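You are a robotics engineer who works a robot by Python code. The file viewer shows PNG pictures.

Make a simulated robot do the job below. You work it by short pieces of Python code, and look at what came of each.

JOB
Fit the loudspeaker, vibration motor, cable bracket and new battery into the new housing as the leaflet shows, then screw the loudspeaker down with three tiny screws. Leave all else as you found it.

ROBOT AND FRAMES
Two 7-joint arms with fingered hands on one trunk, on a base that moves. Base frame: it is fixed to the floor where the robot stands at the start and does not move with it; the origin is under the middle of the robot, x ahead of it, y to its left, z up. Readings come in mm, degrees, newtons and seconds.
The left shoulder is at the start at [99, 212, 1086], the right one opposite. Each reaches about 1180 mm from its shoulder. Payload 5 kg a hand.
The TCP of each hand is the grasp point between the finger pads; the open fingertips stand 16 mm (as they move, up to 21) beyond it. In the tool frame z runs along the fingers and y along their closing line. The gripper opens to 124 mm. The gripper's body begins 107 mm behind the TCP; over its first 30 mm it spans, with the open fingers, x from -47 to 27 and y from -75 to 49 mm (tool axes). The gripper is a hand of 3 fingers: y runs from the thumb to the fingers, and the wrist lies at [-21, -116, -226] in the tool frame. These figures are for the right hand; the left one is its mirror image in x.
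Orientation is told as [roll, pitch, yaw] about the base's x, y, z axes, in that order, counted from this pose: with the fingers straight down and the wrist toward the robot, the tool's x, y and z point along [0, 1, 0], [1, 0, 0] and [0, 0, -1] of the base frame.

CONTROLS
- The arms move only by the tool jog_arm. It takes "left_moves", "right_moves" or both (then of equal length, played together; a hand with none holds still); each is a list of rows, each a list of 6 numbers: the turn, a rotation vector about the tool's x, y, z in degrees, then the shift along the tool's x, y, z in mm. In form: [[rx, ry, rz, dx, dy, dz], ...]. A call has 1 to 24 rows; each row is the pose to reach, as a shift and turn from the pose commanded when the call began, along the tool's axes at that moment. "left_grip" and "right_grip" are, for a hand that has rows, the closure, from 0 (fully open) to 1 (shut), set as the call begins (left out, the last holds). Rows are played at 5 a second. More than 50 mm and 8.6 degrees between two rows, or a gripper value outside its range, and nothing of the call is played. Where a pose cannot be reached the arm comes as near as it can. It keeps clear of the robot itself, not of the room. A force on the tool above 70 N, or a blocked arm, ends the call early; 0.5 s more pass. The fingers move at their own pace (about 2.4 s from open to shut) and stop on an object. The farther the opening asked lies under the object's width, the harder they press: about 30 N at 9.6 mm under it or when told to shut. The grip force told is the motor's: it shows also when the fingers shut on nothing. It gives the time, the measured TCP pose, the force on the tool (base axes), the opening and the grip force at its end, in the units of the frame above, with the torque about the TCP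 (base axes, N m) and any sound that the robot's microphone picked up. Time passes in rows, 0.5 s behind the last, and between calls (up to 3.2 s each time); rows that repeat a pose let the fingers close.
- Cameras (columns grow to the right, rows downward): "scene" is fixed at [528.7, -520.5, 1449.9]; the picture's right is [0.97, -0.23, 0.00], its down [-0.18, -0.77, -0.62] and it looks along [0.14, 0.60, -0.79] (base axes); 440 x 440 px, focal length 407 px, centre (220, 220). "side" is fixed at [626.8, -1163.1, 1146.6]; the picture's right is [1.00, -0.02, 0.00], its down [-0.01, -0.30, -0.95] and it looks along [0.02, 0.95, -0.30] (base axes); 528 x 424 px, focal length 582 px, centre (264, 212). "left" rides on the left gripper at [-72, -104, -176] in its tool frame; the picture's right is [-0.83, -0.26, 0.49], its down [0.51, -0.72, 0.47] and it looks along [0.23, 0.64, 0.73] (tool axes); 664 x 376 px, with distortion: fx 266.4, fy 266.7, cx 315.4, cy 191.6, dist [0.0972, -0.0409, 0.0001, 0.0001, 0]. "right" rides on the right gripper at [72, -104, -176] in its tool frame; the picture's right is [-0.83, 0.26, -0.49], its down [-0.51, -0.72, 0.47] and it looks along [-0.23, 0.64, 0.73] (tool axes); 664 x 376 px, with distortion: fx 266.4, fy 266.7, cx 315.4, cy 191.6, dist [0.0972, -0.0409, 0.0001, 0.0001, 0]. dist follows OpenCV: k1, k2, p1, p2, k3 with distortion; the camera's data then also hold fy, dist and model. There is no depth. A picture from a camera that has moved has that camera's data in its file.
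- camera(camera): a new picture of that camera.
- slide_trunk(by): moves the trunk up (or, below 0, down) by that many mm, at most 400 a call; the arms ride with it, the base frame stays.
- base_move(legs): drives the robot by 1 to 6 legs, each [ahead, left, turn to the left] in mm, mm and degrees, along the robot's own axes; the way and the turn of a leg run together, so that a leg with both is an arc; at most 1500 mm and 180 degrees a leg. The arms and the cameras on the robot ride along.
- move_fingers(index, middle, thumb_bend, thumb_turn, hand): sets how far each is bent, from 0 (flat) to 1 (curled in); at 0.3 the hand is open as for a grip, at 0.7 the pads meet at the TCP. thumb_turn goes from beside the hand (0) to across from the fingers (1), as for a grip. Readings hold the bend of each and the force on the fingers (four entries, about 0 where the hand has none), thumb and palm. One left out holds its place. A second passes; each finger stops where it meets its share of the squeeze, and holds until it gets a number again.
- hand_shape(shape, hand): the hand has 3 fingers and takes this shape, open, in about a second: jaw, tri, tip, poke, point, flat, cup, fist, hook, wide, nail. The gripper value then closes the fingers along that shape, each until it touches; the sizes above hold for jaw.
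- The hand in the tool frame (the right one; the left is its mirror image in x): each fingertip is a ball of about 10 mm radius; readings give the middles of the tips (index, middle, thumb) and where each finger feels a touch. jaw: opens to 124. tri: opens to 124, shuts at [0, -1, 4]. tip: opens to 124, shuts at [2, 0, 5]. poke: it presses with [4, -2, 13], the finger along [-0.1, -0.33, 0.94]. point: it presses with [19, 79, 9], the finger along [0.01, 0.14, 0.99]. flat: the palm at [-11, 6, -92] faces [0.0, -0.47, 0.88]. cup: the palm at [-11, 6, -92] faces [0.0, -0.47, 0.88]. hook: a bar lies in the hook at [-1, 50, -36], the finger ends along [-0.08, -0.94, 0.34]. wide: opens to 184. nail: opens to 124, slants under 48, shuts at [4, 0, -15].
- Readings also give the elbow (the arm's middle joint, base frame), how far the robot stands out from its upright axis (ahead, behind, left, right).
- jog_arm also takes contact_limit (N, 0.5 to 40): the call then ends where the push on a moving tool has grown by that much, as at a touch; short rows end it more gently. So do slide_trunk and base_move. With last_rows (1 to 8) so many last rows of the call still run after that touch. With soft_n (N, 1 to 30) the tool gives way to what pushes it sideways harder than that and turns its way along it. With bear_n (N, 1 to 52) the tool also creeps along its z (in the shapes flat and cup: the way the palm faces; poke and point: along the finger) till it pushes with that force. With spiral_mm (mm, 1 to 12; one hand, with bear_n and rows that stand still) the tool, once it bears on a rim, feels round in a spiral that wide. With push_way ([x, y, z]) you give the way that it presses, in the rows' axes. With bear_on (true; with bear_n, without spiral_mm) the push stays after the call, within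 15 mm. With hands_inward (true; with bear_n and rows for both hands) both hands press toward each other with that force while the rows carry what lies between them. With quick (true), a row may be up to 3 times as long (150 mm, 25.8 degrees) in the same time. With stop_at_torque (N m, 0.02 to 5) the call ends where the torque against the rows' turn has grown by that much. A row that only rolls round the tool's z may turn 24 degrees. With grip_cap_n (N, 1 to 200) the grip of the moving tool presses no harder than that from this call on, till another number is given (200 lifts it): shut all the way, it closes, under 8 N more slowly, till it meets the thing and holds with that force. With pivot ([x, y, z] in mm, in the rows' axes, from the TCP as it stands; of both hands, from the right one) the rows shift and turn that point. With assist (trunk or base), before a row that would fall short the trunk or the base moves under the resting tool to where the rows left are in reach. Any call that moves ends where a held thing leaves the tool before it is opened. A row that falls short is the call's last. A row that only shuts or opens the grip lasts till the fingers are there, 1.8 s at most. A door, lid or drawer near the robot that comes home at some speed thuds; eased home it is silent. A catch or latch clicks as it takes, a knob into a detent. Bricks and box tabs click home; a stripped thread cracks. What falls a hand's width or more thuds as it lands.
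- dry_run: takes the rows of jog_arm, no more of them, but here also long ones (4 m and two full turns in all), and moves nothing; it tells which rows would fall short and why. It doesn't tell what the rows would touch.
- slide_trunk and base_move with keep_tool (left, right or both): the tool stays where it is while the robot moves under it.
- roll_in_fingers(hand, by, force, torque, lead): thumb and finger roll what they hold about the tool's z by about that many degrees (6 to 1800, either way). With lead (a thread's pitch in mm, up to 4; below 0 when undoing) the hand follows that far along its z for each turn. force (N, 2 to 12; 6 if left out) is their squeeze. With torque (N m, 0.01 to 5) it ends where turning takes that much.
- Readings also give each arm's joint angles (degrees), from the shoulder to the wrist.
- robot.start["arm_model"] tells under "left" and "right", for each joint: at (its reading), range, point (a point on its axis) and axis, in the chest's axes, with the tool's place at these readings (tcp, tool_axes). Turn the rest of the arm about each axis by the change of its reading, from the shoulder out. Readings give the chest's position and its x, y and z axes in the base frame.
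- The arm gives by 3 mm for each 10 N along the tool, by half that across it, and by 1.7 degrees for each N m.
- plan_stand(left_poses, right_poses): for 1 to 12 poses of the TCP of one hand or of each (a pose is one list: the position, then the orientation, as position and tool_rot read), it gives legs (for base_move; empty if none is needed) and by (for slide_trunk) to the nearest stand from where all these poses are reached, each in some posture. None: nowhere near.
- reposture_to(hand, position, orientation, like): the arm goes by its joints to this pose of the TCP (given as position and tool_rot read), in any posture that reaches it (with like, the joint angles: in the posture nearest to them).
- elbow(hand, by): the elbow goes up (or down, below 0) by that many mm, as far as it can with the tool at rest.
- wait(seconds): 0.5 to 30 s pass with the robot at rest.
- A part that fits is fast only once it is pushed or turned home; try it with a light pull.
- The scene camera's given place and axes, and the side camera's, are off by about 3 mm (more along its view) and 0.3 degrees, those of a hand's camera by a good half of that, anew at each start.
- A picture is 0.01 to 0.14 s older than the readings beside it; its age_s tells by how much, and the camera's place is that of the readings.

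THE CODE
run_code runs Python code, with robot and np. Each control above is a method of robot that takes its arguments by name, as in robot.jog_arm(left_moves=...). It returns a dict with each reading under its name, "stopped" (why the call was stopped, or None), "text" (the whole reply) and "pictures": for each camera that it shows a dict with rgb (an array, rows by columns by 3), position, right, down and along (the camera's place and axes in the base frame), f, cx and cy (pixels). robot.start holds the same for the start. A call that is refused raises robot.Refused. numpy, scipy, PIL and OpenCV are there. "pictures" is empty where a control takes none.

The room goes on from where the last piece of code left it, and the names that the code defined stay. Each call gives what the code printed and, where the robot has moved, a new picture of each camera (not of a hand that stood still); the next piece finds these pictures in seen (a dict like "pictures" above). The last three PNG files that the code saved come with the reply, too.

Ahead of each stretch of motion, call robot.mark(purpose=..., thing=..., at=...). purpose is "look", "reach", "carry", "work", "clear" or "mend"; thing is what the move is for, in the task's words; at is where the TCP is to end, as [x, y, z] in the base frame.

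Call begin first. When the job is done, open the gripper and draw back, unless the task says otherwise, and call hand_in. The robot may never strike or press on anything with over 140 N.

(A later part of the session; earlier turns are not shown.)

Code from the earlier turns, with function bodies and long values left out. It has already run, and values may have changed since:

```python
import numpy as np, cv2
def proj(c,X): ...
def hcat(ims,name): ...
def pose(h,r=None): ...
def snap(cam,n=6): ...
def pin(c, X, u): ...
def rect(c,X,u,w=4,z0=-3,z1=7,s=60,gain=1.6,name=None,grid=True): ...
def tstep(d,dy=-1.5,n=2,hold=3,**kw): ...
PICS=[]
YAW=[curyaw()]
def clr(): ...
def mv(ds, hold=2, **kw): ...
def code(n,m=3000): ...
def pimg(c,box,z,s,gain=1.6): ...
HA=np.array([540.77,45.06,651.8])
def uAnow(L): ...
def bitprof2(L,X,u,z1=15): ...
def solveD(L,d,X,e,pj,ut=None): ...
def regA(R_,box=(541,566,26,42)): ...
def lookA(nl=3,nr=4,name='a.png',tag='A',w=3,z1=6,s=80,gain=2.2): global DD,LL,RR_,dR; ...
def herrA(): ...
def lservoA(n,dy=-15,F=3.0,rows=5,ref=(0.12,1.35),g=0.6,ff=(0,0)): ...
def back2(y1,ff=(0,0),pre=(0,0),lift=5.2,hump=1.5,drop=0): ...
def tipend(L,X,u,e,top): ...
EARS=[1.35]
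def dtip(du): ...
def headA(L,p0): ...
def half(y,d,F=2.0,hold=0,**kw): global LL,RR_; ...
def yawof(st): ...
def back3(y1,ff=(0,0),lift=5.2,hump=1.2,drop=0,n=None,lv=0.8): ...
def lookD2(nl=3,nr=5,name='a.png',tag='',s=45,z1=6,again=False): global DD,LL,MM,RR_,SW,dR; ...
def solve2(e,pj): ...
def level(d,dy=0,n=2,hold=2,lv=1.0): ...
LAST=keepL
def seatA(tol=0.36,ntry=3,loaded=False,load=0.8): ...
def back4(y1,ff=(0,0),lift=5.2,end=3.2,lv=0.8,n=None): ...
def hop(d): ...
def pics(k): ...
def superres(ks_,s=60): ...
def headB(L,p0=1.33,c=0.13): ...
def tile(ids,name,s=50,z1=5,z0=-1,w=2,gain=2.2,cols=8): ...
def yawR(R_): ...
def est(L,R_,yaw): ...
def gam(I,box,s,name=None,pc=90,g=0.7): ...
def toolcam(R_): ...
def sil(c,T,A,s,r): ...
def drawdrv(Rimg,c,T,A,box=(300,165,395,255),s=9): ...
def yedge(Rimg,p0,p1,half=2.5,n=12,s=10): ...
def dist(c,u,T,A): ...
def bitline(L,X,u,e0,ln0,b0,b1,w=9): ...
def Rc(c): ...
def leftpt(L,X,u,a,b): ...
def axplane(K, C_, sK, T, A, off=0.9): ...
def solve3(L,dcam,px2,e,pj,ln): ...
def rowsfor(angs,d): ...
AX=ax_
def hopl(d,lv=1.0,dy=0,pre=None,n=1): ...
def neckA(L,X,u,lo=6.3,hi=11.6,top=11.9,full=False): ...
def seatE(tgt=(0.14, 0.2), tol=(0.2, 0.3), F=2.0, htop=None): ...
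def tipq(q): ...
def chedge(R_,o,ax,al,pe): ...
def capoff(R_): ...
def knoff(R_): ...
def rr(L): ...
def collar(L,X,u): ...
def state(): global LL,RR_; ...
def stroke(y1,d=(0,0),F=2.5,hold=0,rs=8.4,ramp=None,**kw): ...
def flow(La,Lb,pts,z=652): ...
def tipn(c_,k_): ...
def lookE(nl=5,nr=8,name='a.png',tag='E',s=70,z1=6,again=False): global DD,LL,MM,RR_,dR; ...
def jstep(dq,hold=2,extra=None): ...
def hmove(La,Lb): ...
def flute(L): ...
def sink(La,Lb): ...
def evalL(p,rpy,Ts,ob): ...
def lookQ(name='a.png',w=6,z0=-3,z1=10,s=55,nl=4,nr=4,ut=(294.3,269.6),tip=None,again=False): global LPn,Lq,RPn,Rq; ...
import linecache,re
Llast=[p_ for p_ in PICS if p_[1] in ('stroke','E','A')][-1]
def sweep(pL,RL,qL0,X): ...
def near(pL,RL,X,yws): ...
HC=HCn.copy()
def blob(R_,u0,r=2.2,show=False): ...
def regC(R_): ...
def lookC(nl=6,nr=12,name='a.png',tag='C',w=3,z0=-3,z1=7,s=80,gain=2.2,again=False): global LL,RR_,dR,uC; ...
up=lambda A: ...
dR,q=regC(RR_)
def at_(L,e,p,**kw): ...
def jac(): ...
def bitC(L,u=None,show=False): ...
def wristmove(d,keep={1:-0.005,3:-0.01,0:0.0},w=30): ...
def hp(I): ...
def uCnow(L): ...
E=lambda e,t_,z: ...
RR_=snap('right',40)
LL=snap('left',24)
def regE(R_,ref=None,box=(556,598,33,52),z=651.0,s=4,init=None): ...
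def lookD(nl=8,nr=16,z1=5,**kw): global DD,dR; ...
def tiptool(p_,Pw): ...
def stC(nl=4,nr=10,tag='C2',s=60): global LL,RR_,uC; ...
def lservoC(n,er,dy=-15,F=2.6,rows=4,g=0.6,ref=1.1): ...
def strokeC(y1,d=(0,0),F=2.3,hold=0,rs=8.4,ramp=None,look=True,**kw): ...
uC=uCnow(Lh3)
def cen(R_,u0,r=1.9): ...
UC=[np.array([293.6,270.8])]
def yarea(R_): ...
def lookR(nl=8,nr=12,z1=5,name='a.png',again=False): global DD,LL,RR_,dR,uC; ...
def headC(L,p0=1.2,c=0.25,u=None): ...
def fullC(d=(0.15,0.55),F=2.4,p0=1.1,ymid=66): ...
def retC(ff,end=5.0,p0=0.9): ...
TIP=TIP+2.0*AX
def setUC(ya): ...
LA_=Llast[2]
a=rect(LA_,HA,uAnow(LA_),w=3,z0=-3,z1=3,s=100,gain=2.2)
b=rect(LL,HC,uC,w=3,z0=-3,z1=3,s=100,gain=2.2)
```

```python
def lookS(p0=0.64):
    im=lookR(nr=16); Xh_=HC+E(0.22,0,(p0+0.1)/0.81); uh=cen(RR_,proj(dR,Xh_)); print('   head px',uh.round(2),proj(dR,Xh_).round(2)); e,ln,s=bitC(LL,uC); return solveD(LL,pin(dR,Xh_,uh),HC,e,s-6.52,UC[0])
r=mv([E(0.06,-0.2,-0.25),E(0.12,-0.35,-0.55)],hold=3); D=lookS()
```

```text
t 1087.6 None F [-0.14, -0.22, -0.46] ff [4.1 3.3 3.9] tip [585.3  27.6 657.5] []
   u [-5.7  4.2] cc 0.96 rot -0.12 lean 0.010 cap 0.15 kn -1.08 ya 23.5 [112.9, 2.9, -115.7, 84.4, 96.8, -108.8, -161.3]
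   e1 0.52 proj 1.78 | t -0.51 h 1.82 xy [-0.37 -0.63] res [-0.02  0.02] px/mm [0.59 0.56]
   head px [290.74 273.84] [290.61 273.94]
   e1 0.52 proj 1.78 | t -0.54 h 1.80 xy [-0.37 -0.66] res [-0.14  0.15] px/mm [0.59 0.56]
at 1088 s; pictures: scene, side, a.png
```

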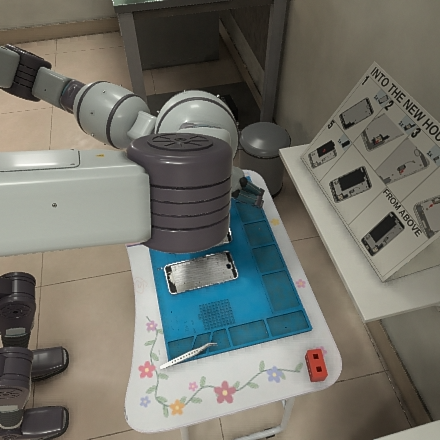

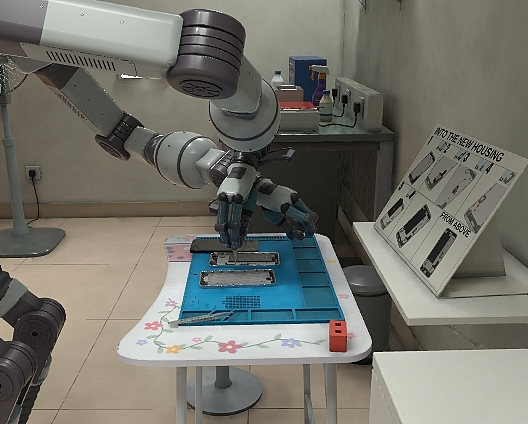

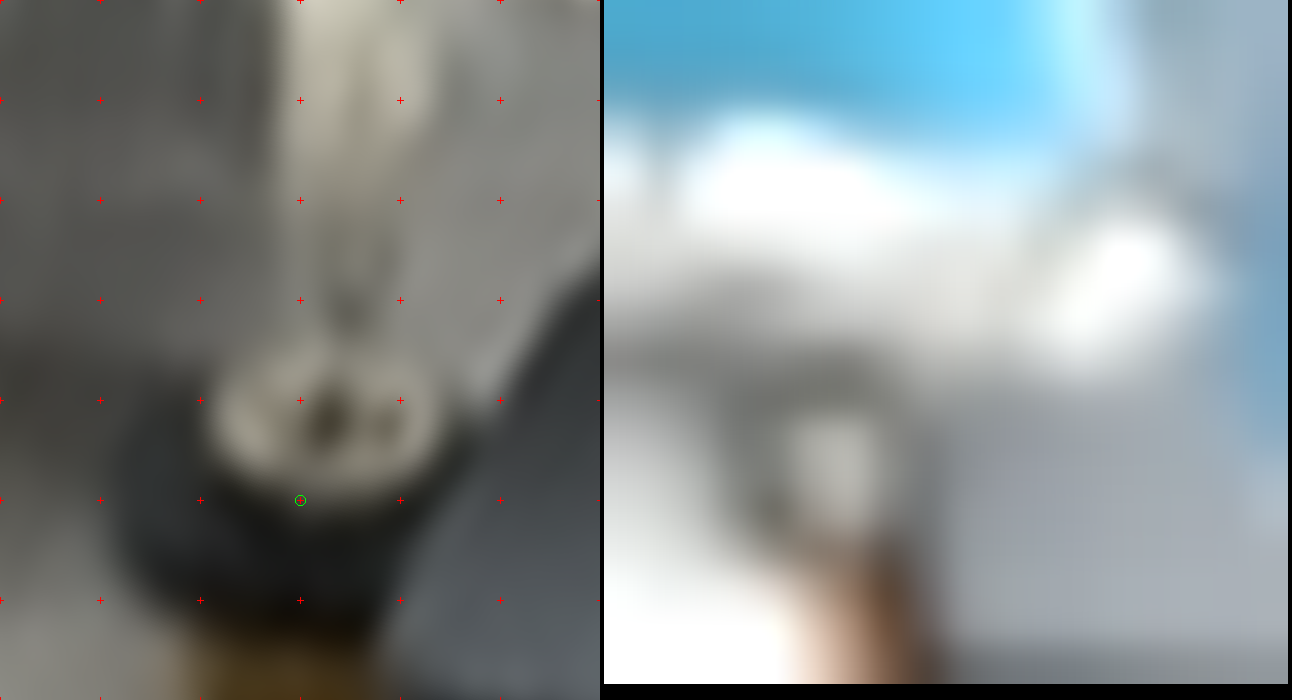

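```python
r=mv([E(0,0,-0.5),E(-0.03,0.05,-0.95),E(-0.15,0.35,-1.05),E(-0.28,0.7,-1.1)],hold=3); im=lookR()
```

```text
t 1089.1 None F [0.0, 0.34, -0.14] ff [4.1 3.3 3.9] tip [585.9  30.  656.2] []
   u [-5.6  4.2] cc 0.84 rot -0.83 lean 0.006 cap -2.51 kn -0.85 ya 9.6 [112.8, 2.7, -115.7, 84.1, 96.7, -108.8, -161.3]
   e1 0.19 proj 0.40 | t 0.48 h 0.84 xy [-0.31  0.41] res [-0.38  0.4 ] px/mm [0.59 0.55]
at 1089 s; pictures: scene, side, a.png
```

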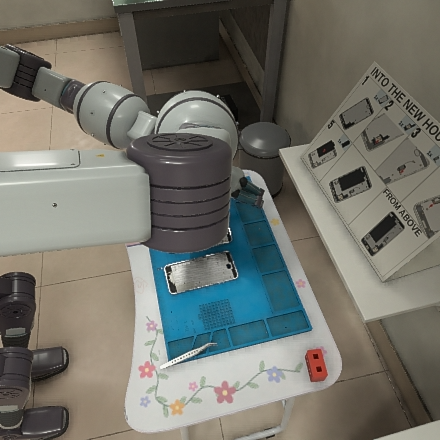

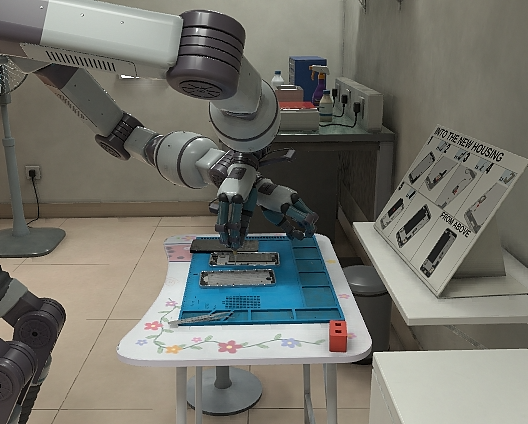

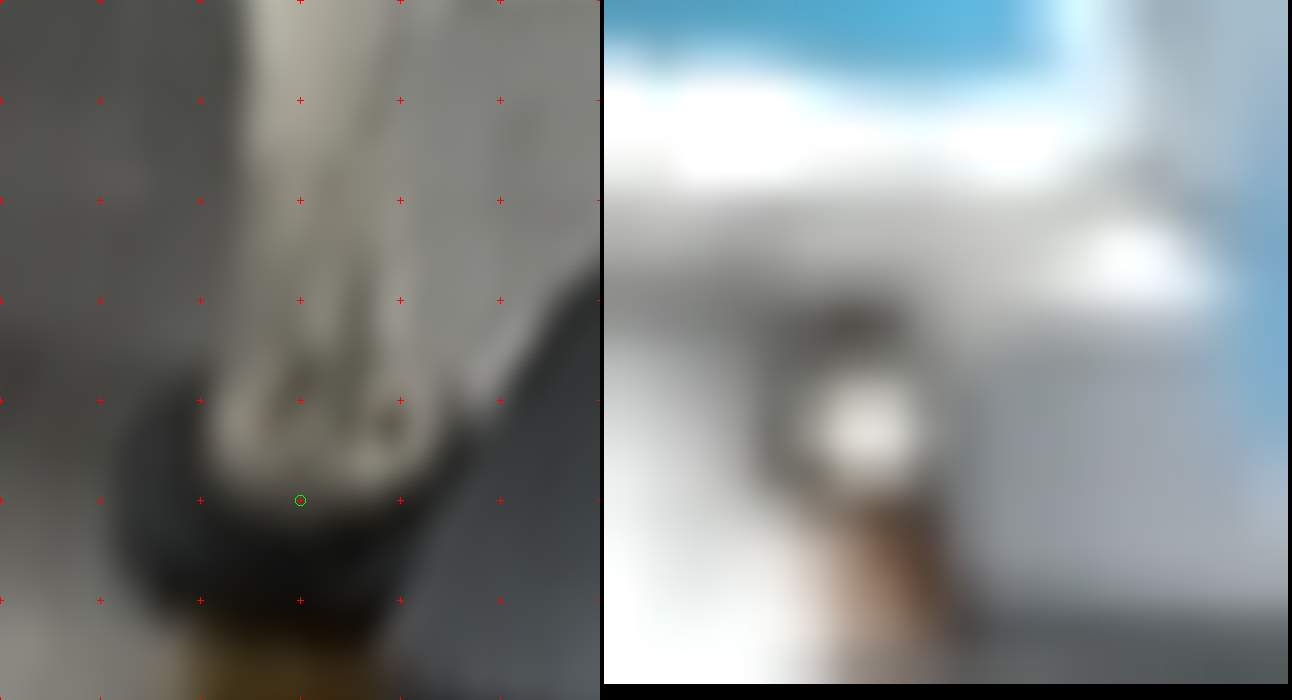

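```python
robot.mark(purpose='work',thing='third tiny screw (drive it)',at=[float(x) for x in pose('right')[0]+[0,0,-1.2]])
r=tstep(E(0.05,-0.1,-1.1),dy=-5,n=3,hold=1); YAW[0]=241; er,e,pj,im=stC(nl=6,s=90); print(yarea(RR_)); im.save('b.png')
if abs(e-0.23)<0.15 and pj<0.62: er=fullC(d=(0.05,0.1),p0=0.55)
```

```text
t 1090.0 yaw -119.2 None F None ff [4.2 3.4 4.1]
   yaw 241 u [-5.9  4.6] e1 0.25 pj 0.44 lean 0.024 (hand -0.002) cap -2.51 kn -0.83 | off e1 0.72 n -0.73 err [-0.81  0.3 ] F None
28.759502410888672
t 1094.8 yaw 66.3 None F [-0.2, 0.0, 0.8] ff [4.6 4.3 4.8] tip [584.5  31.  655.1] []
   yaw 66 u [-5.7  5.2] e1 0.34 pj 0.29 lean 0.012 (hand -0.000) cap -2.43 kn -0.70 | off e1 0.35 n -0.50 err [-0.16 -0.65] F None
   ya 41 head [1.02 0.05 0.13 0.54]
t 1097.5 yaw -24.0 None F [0.7, -0.1, 3.4] ff [4.9 4.  4.7] tip [585.3  28.9 656. ] []
   yaw -24 u [-5.9  4.4] e1 0.37 pj 0.11 lean 0.022 (hand -0.004) cap -1.94 kn -1.27 | off e1 0.78 n -0.67 err [-0.73 -0.15] F None
   ya 0 head [0.97 0.1  0.01 0.53]
at 1098 s; pictures: scene, right, side, b.png, a.png
```

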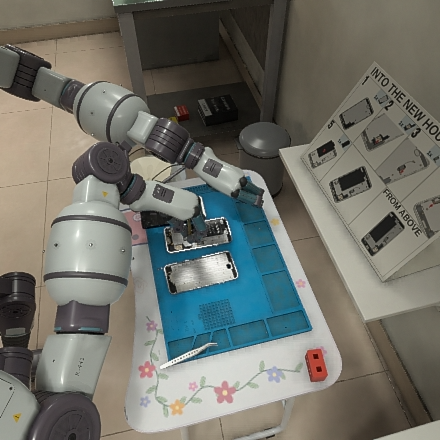

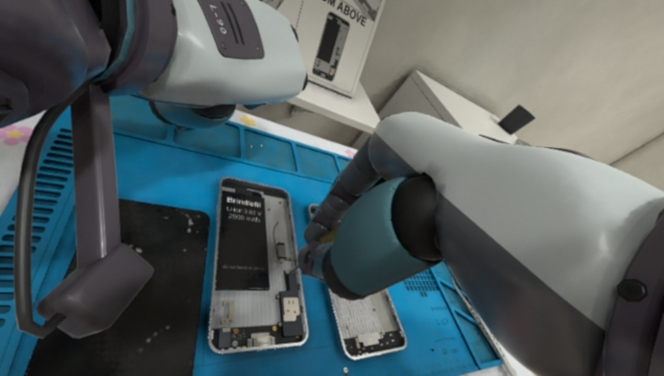

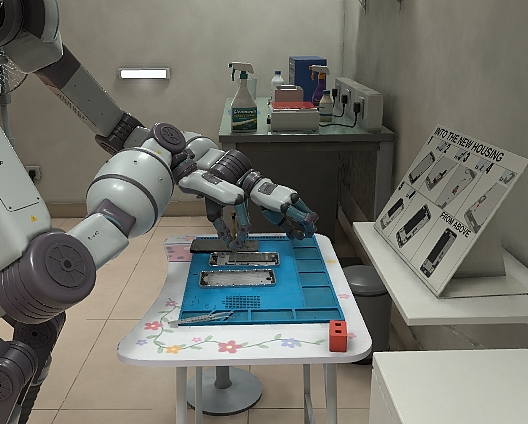

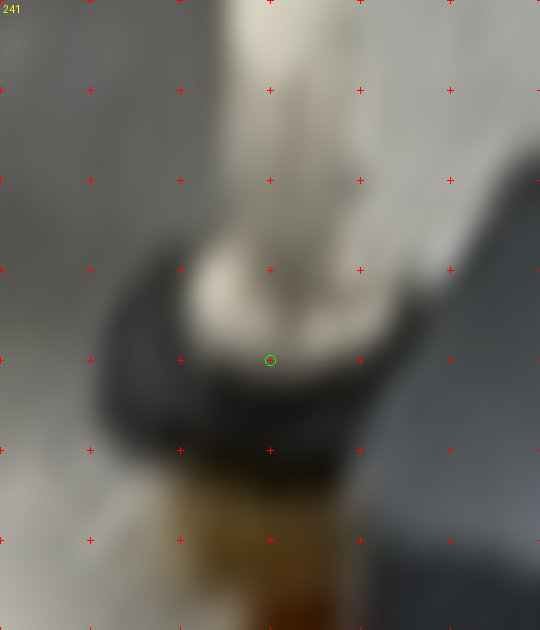

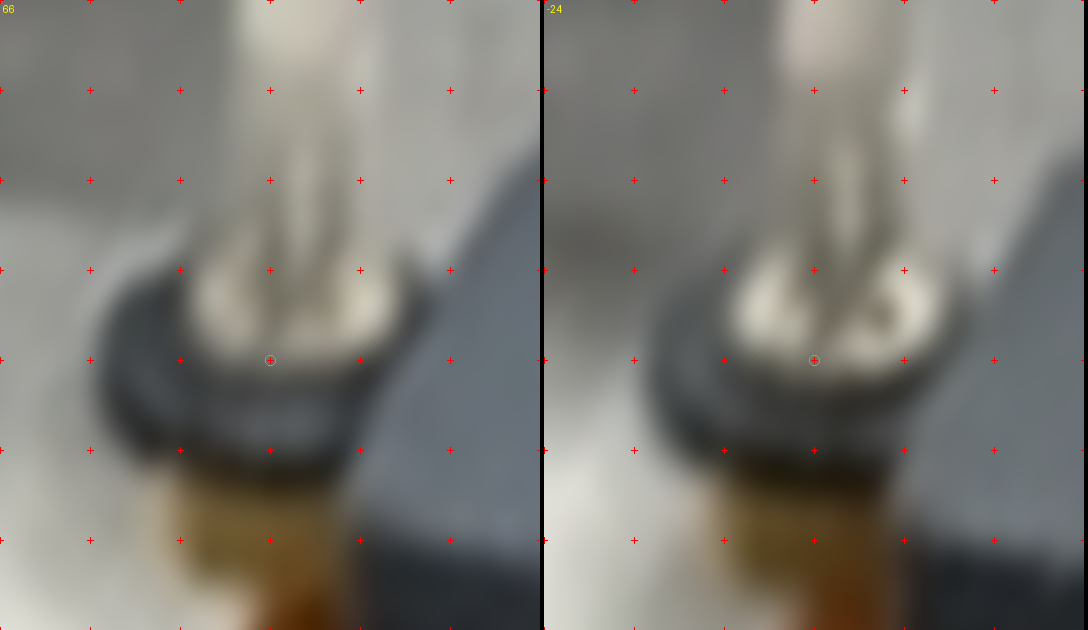

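```python
retC((-0.1,-0.3),end=5.3,p0=0.5)
```

```text
BACK t 1102.6 yaw 245.7 lean [ 0.   -0.01] None ff [4.1 3.3 3.8] tip [585.5  29.3 658.8] elbow [551.8, -208.1, 1103.1] []
   u [-5.2  3.6] cc 0.86 rot -0.7 lean 0.014 cap -2.51 kn -1.18 ya 26.7 [112.2, 3.5, -114.2, 85.0, 95.7, -109.9, -160.5]
   e1 -0.31 proj 3.19 | t -0.01 h 3.92 xy [0.3  0.07] res [ 0.09 -0.09] px/mm [0.59 0.56]
head px [290.02 274.6 ] [290.   274.38] [1.08 0.08 0.11 0.58]
   e1 -0.31 proj 3.19 | t -0.01 h 3.92 xy [0.3  0.07] res [ 0.09 -0.09] px/mm [0.59 0.56]
   e1 -0.31 proj 3.19 | t -0.18 h 3.80 xy [ 0.35 -0.09] res [ 0.2  -0.21] px/mm [0.59 0.56]
at 1103 s; pictures: scene, right, side, a.png
```

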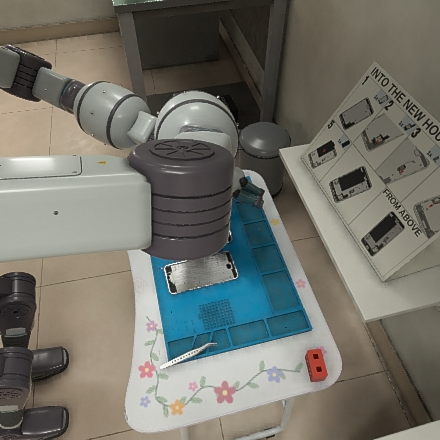

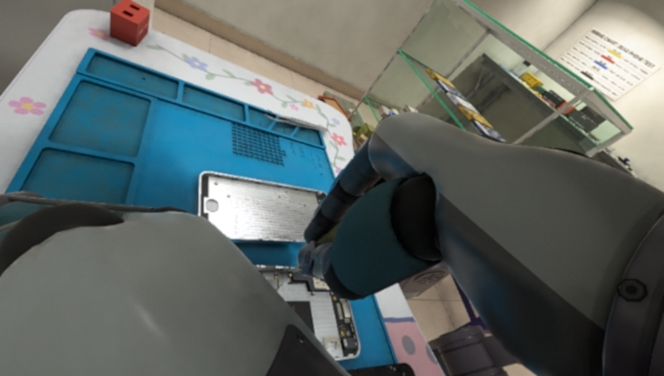

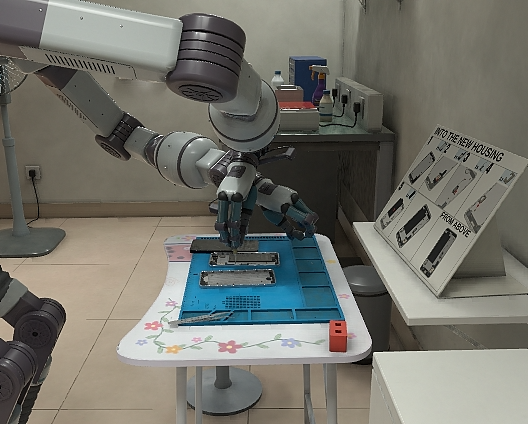

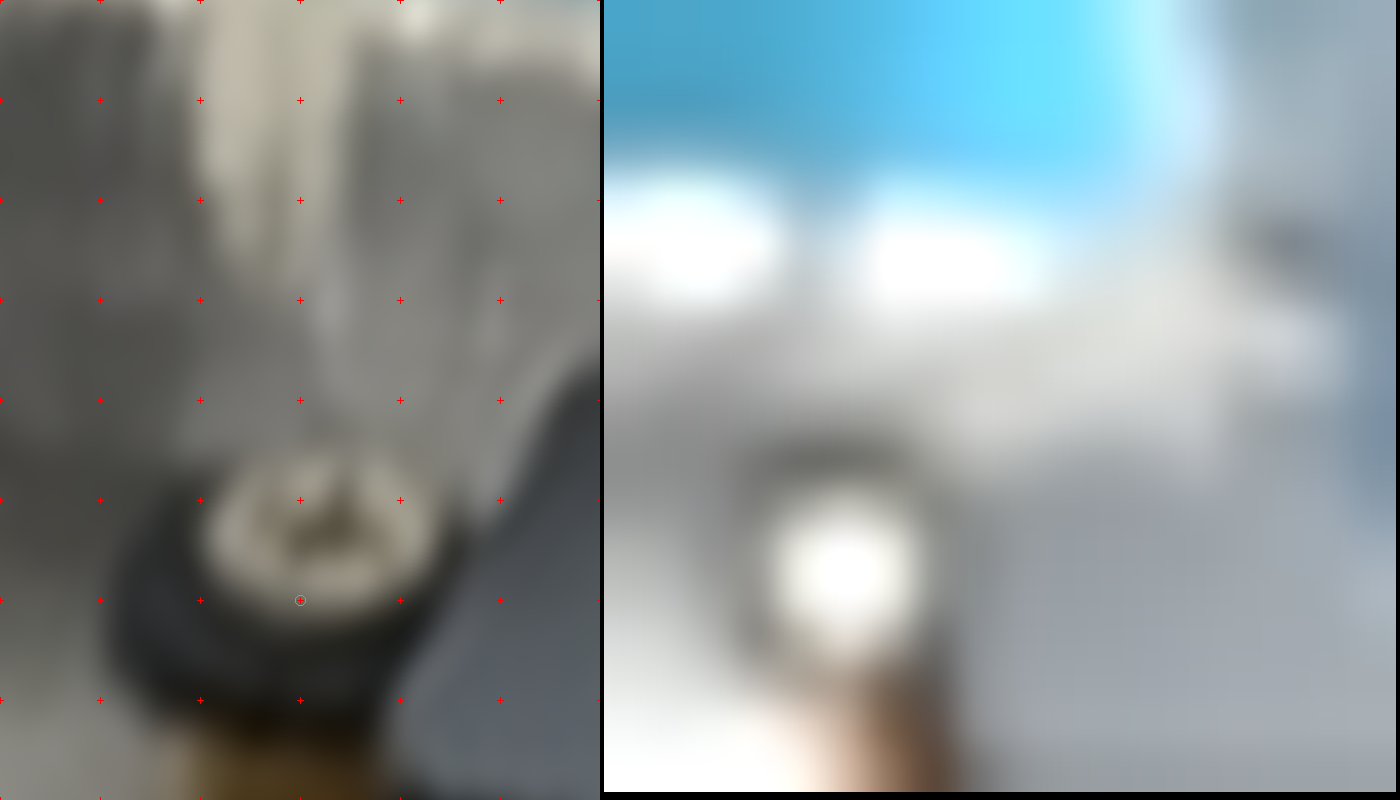

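```python
Lpre7=LL
robot.mark(purpose='reach',thing='third tiny screw (set the bit in its recess)',at=[float(x) for x in pose('right')[0]+E(0.5,0,-3.5)])
r=mv([E(0.2,0.05,-0.9),E(0.4,0.1,-1.8)],hold=3); D=lookS(0.55)
```

```text
t 1103.7 None F [-0.11, 0.03, -0.76] ff [4.  3.1 3.9] tip [586.5  29.4 657.9] []
   u [-5.5  4.1] cc 0.86 rot -0.41 lean 0.019 cap 0.59 kn -1.01 ya 23.5 [112.2, 3.5, -114.2, 84.9, 95.6, -109.8, -160.5]
   e1 0.12 proj 1.48 | t 0.23 h 1.99 xy [-0.18  0.19] res [ 0.3  -0.32] px/mm [0.59 0.56]
   head px [290.23 273.72] [290.24 273.55]
   e1 0.12 proj 1.48 | t 0.12 h 1.91 xy [-0.15  0.09] res [ 0.38 -0.4 ] px/mm [0.59 0.56]
at 1104 s; pictures: scene, side, a.png
```

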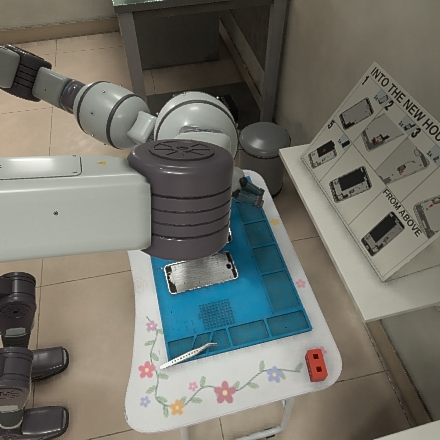

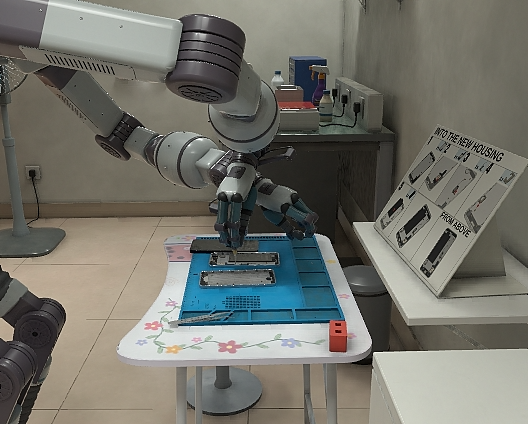

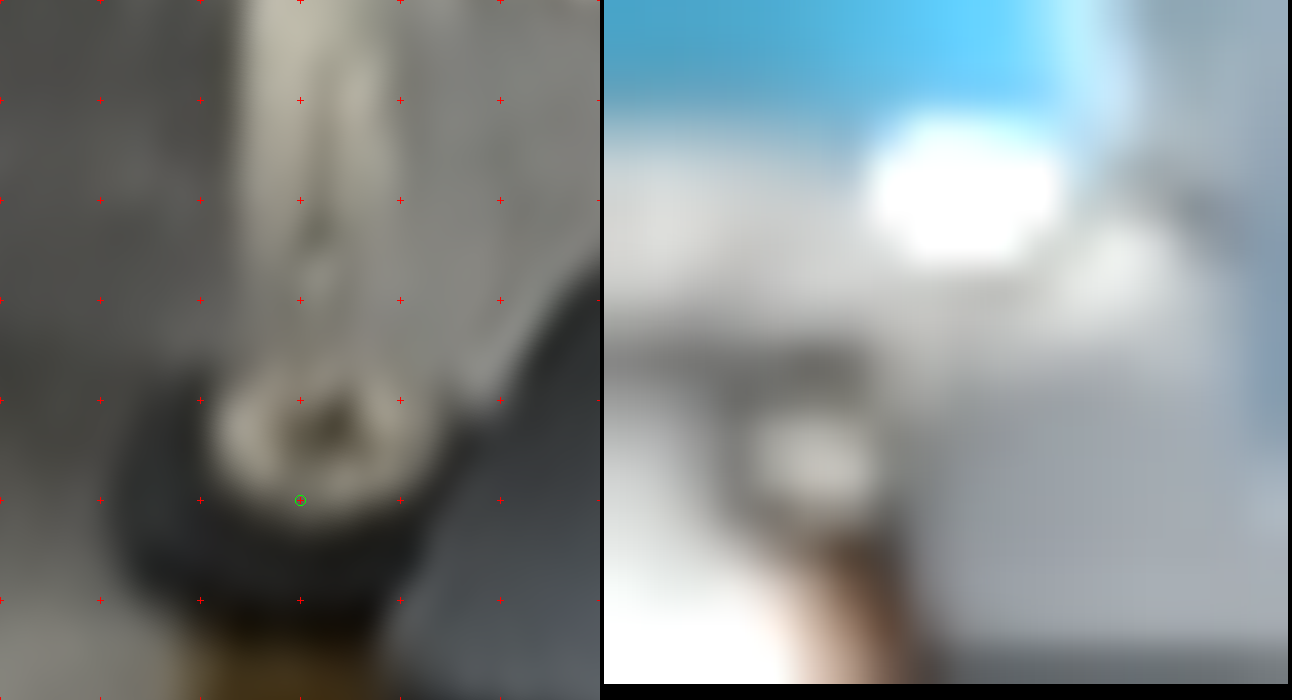

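```python
r=mv([E(0.04,0.02,-0.75),E(0.08,0.04,-1.5)],hold=2); im=lookR()
```

```text
t 1104.6 None F [-0.12, -0.34, 1.43] ff [4.2 3.2 4. ] tip [585.6  29.8 655.8] []
   u [-5.8  4.5] cc 0.85 rot -0.31 lean 0.038 cap 0.39 kn -1.17 ya 8.0 [112.0, 3.4, -114.2, 84.9, 95.5, -109.8, -160.4]
   e1 0.32 proj 0.28 | t 1.06 h 1.11 xy [-0.58  0.94] res [ 0.44 -0.47] px/mm [0.58 0.55]
at 1105 s; pictures: scene, side, a.png
```

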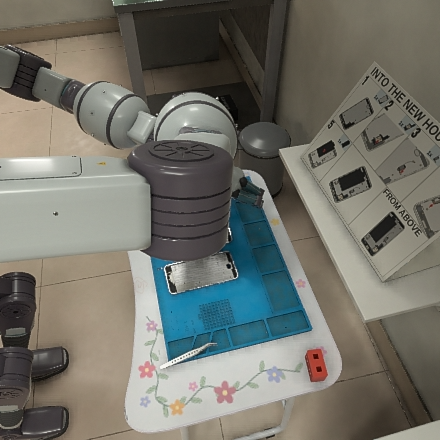

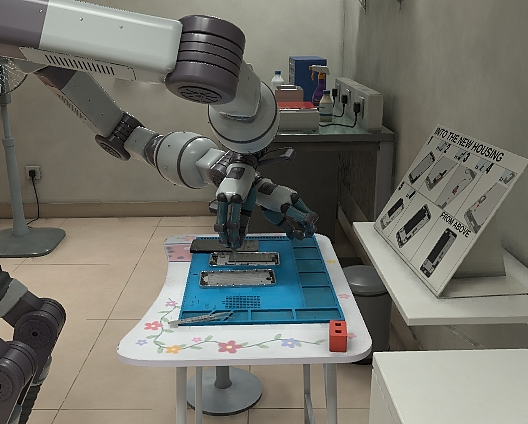

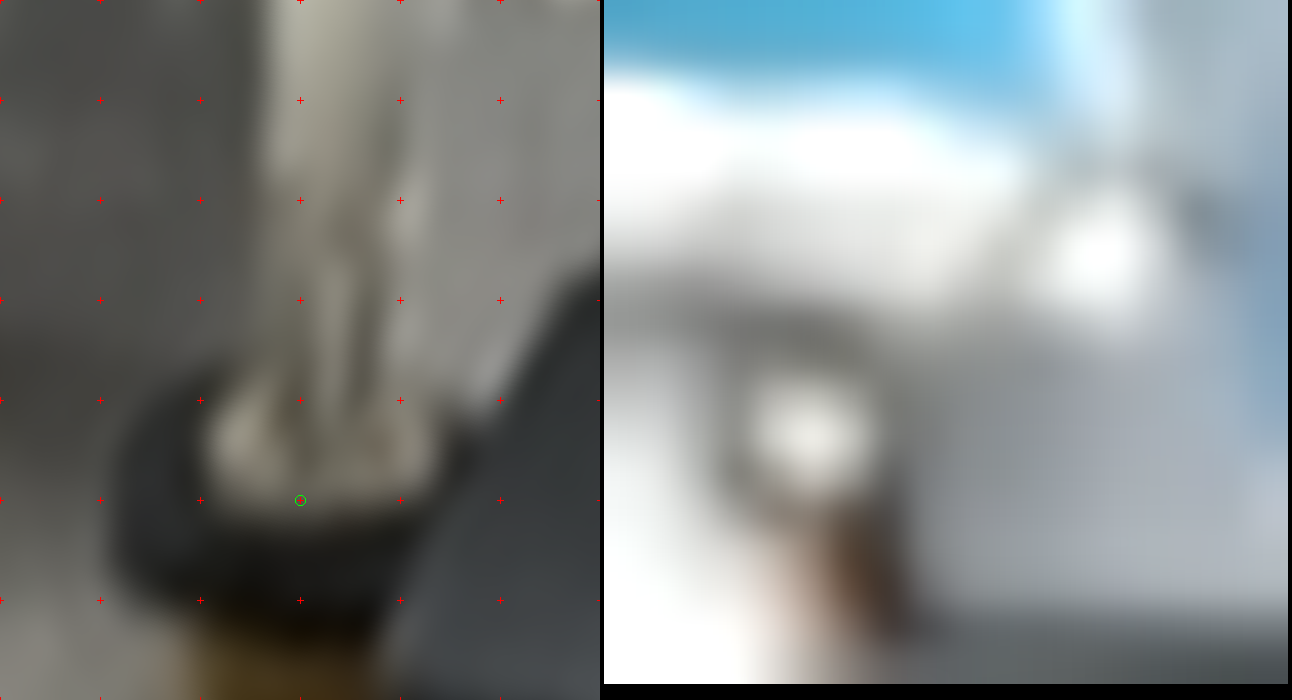

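```python
robot.mark(purpose='work',thing='third tiny screw (drive it home)',at=[float(x) for x in pose('right')[0]+[0,0,-0.5]])
r=tstep(E(-0.3,-0.25,-0.4),dy=-5,n=3,hold=1); YAW[0]=241; er,e,pj,im=stC(nl=8,s=90); print(yarea(RR_),headC(LL,0.5)); ims=[im]
if abs(e-0.25)<0.15 and pj<0.55:
    er,e,pj,im=strokeC(156,d=(0.3,0.1),ramp=2,F=2.6); print(yarea(RR_),headC(LL,0.5),LAST['right_ft_torque']); ims.append(im)
hcat(ims,'a.png')
```

```text
t 1105.5 yaw -119.0 None F None ff [4.2 3.4 4.3]
   yaw 241 u [-5.7  4.7] e1 0.29 pj 0.23 lean 0.032 (hand 0.002) cap 0.29 kn -0.81 | off e1 1.08 n 0.93 err [-0.68 -1.35] F None
71.24186706542969 [ 0.95 -0.03 -0.01  0.46]
t 1108.3 yaw 155.8 None F [0.7, 0.3, 2.5] ff [4.5 3.8 4.6] tip [584.3  29.3 655.4] []
   yaw 156 u [-5.7  5.4] e1 0.39 pj 0.08 lean 0.018 (hand 0.004) cap -2.44 kn -0.68 | off e1 0.61 n -0.27 err [-0.73  0.89] F None
33.130950927734375 [ 1.01 -0.04 -0.04  0.48] [0.01, -0.01, 0.02]
at 1108 s; pictures: scene, right, side, a.png
```

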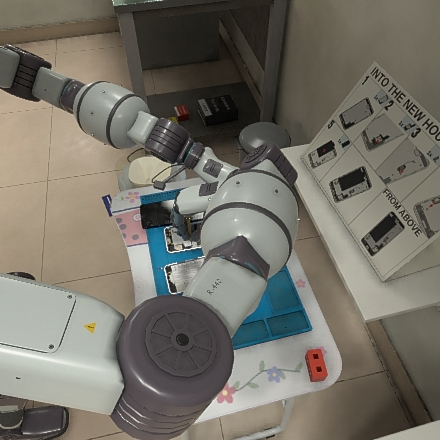

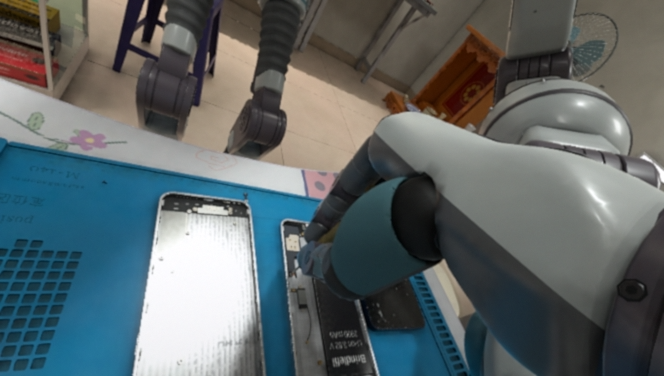

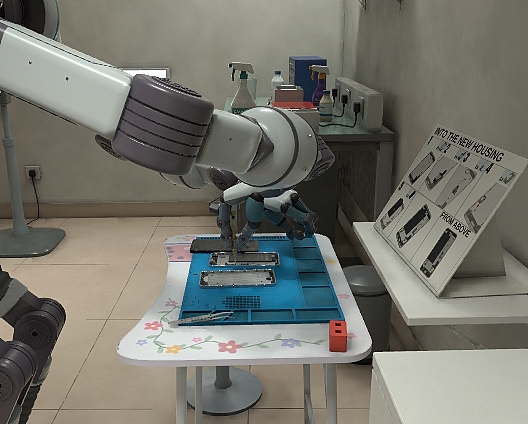

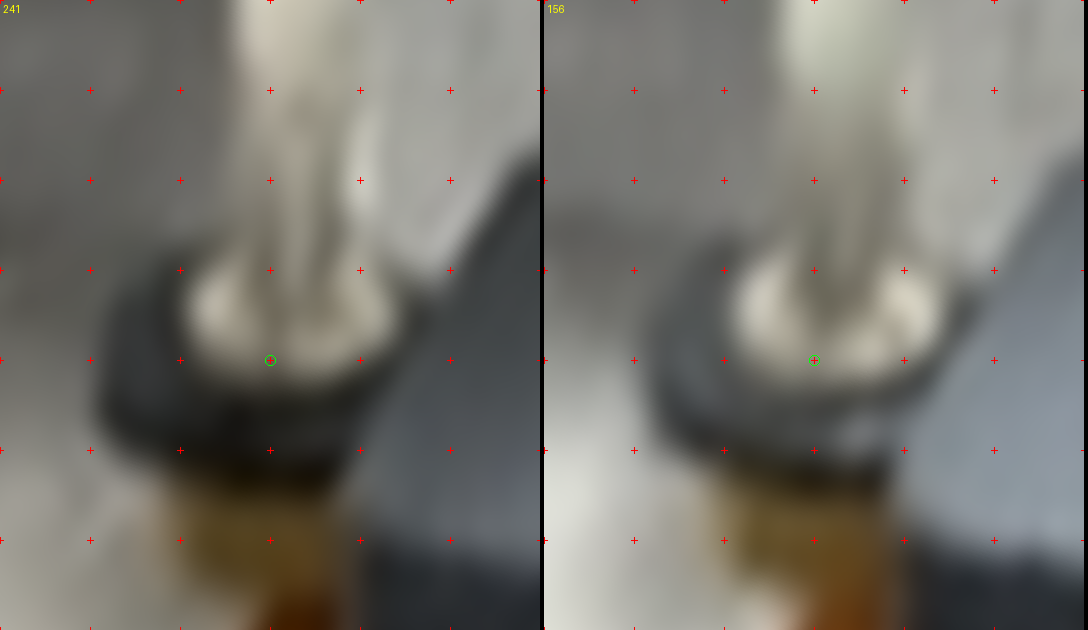

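```python
r_=robot.camera(camera='right'); print([k for k in r_ if k!='pictures']); print(r_['text'][:600])
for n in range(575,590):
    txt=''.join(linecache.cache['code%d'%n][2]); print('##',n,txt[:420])
```

```text
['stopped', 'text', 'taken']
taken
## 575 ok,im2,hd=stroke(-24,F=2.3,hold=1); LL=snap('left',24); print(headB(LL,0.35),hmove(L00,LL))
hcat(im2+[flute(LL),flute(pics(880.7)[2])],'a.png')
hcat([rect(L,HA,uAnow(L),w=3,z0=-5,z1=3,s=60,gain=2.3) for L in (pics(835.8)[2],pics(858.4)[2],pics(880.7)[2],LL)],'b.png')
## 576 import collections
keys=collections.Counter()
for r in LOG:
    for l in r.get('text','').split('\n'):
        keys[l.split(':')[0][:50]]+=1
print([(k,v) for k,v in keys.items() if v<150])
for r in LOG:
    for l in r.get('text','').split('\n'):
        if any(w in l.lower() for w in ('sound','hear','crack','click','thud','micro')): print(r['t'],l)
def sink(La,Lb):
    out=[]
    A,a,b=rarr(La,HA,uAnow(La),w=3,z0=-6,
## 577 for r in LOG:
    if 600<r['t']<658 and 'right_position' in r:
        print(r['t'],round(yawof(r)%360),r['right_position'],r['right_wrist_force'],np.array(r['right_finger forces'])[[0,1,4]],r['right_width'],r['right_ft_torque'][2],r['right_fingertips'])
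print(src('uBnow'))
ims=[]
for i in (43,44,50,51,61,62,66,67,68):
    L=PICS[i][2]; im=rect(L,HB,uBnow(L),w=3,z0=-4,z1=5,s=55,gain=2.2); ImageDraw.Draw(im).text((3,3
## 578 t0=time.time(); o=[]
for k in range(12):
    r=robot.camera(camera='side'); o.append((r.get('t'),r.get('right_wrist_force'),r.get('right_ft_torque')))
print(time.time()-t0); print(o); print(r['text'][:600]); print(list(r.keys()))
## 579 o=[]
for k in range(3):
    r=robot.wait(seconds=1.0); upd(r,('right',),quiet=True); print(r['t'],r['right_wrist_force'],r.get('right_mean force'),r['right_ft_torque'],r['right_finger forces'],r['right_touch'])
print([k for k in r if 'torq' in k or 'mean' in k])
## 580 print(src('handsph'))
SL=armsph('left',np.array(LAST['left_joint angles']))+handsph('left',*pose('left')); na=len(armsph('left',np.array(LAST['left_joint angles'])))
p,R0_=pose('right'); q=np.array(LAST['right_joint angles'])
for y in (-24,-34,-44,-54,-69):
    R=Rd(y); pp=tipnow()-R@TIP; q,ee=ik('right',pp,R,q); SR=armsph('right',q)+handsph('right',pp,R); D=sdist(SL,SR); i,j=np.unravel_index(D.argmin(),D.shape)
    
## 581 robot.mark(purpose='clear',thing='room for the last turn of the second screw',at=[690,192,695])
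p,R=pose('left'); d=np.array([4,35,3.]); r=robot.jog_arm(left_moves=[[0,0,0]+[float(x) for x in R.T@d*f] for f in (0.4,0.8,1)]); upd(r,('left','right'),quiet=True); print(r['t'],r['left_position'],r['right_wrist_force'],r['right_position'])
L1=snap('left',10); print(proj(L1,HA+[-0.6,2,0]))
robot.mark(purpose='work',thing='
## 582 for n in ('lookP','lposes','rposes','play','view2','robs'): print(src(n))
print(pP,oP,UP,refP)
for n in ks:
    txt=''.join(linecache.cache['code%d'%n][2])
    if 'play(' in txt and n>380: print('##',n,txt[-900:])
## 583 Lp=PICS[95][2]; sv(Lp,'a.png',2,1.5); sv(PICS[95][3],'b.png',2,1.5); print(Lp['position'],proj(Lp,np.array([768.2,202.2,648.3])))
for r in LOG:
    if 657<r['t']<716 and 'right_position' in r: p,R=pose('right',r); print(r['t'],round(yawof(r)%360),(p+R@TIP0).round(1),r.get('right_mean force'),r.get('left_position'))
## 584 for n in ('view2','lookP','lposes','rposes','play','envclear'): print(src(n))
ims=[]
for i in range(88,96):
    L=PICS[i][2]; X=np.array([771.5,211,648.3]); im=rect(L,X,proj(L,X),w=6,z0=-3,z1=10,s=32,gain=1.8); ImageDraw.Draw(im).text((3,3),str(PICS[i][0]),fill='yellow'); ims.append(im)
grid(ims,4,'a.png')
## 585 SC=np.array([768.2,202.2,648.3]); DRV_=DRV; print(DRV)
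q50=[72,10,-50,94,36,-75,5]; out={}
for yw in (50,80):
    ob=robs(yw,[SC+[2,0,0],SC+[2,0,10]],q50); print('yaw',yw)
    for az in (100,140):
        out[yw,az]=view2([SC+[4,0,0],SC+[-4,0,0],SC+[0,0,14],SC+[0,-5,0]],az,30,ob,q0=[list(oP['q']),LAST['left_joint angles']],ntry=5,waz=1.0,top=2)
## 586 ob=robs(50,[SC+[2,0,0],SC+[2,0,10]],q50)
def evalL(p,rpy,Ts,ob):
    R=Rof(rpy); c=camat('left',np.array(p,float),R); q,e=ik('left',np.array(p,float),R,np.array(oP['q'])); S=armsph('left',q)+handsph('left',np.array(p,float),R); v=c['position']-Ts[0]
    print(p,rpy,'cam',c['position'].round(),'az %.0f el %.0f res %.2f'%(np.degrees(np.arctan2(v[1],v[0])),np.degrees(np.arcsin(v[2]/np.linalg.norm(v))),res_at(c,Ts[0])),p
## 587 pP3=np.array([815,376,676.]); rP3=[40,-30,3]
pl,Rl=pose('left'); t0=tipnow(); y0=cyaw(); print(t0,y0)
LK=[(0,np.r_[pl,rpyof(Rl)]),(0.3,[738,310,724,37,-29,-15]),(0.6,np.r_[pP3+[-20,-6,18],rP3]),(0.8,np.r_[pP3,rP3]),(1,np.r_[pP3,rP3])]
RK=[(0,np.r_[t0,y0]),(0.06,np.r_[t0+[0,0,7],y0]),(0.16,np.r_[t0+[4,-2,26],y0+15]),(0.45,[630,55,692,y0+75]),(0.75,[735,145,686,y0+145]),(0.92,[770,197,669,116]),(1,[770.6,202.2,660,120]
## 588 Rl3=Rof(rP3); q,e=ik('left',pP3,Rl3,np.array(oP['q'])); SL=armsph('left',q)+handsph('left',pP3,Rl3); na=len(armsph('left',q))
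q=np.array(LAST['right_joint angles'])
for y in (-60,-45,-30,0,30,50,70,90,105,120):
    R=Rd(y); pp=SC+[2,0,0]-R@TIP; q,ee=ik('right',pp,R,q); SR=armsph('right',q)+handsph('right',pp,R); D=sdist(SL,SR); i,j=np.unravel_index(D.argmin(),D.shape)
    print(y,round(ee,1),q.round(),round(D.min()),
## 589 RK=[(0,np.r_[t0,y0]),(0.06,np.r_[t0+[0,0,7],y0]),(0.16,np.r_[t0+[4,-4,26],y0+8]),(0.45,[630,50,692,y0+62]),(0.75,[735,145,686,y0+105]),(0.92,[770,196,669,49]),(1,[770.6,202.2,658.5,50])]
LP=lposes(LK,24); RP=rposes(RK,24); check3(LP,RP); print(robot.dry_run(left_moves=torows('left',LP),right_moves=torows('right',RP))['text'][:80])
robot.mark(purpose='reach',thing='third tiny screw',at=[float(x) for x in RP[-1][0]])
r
at 1108 s; pictures: none, as the robot has not moved
```

```python
er,e,pj,im=strokeC(66,d=(0.3,0),ramp=2,F=2.8); L66=snap('left',16); print(yarea(RR_),headC(L66,0.45),LAST['right_ft_torque']); ims=[im]
if abs(e-0.3)<0.2 and -0.2<pj<0.5:
    er,e,pj,im=strokeC(-24,F=2.8); L24=snap('left',16); print(yarea(RR_),headC(L24,0.42),LAST['right_ft_torque']); ims.append(im)
hcat(ims,'a.png')
c2=[p_ for p_ in PICS if p_[1]=='C2']
def yw_(p_): return round(yawof(p_[2]['st']))
for tgt in (66,-24):
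    sel=[p_ for p_ in c2 if abs(((yawof(p_[2]['st'])-tgt)+180)%360-180)<4]; print(tgt,[(p_[0],headC(p_[2],max(0.42,1.15-(p_[0]-1012)*0.0072)).tolist()) for p_ in sel])
    hcat([rect(p_[2],HC,uCnow(p_[2]),w=2,z0=-2,z1=6,s=60,gain=2.0) for p_ in sel[-5:]],'b.png' if tgt==66 else 'c.png')
```

```text
t 1111.3 yaw 66.2 None F [-0.3, 0.1, 1.7] ff [4.8 4.2 4.7] tip [584.2  29.1 655.6] []
   yaw 66 u [-5.   4.4] e1 0.31 pj 0.23 lean 0.010 (hand 0.002) cap -2.45 kn -0.85 | off e1 0.24 n -0.52 err [-0.06 -0.61] F None
17.28497886657715 [ 0.92 -0.01 -0.03  0.46] [0.01, -0.04, 0.03]
t 1114.2 yaw -24.3 None F [0.6, 0.1, 2.5] ff [5.  4.2 4.8] tip [587.2  27.6 656.1] []
   yaw -24 u [-5.4  5.1] e1 0.37 pj 0.20 lean 0.019 (hand 0.003) cap -2.53 kn -1.48 | off e1 0.66 n -1.03 err [-0.52 -0.73] F None
0.5566160678863525 [ 0.94  0.01 -0.01  0.48] [-0.01, -0.02, -0.01]
66 [(1026.8, [1.67, 0.57, 0.65, 1.12]), (1041.4, [1.52, 0.46, 0.47, 0.99]), (1061.7, [1.28, 0.26, 0.37, 0.77]), (1077.5, [1.05, 0.19, 0.14, 0.62]), (1094.8, [1.02, 0.05, 0.13, 0.54]), (1111.3, [0.92, -0.0, -0.04, 0.46])]
-24 [(1012.0, [1.67, 0.62, 0.73, 1.15]), (1029.5, [1.62, 0.53, 0.58, 1.08]), (1044.1, [1.37, 0.43, 0.38, 0.9]), (1064.4, [1.29, 0.32, 0.27, 0.81]), (1080.2, [1.17, 0.17, 0.15, 0.67]), (1097.5, [0.97, 0.1, 0.01, 0.53]), (1114.2, [0.95, 0.02, -0.01, 0.48])]
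at 1114 s; pictures: scene, right, side, a.png, b.png, c.png
```

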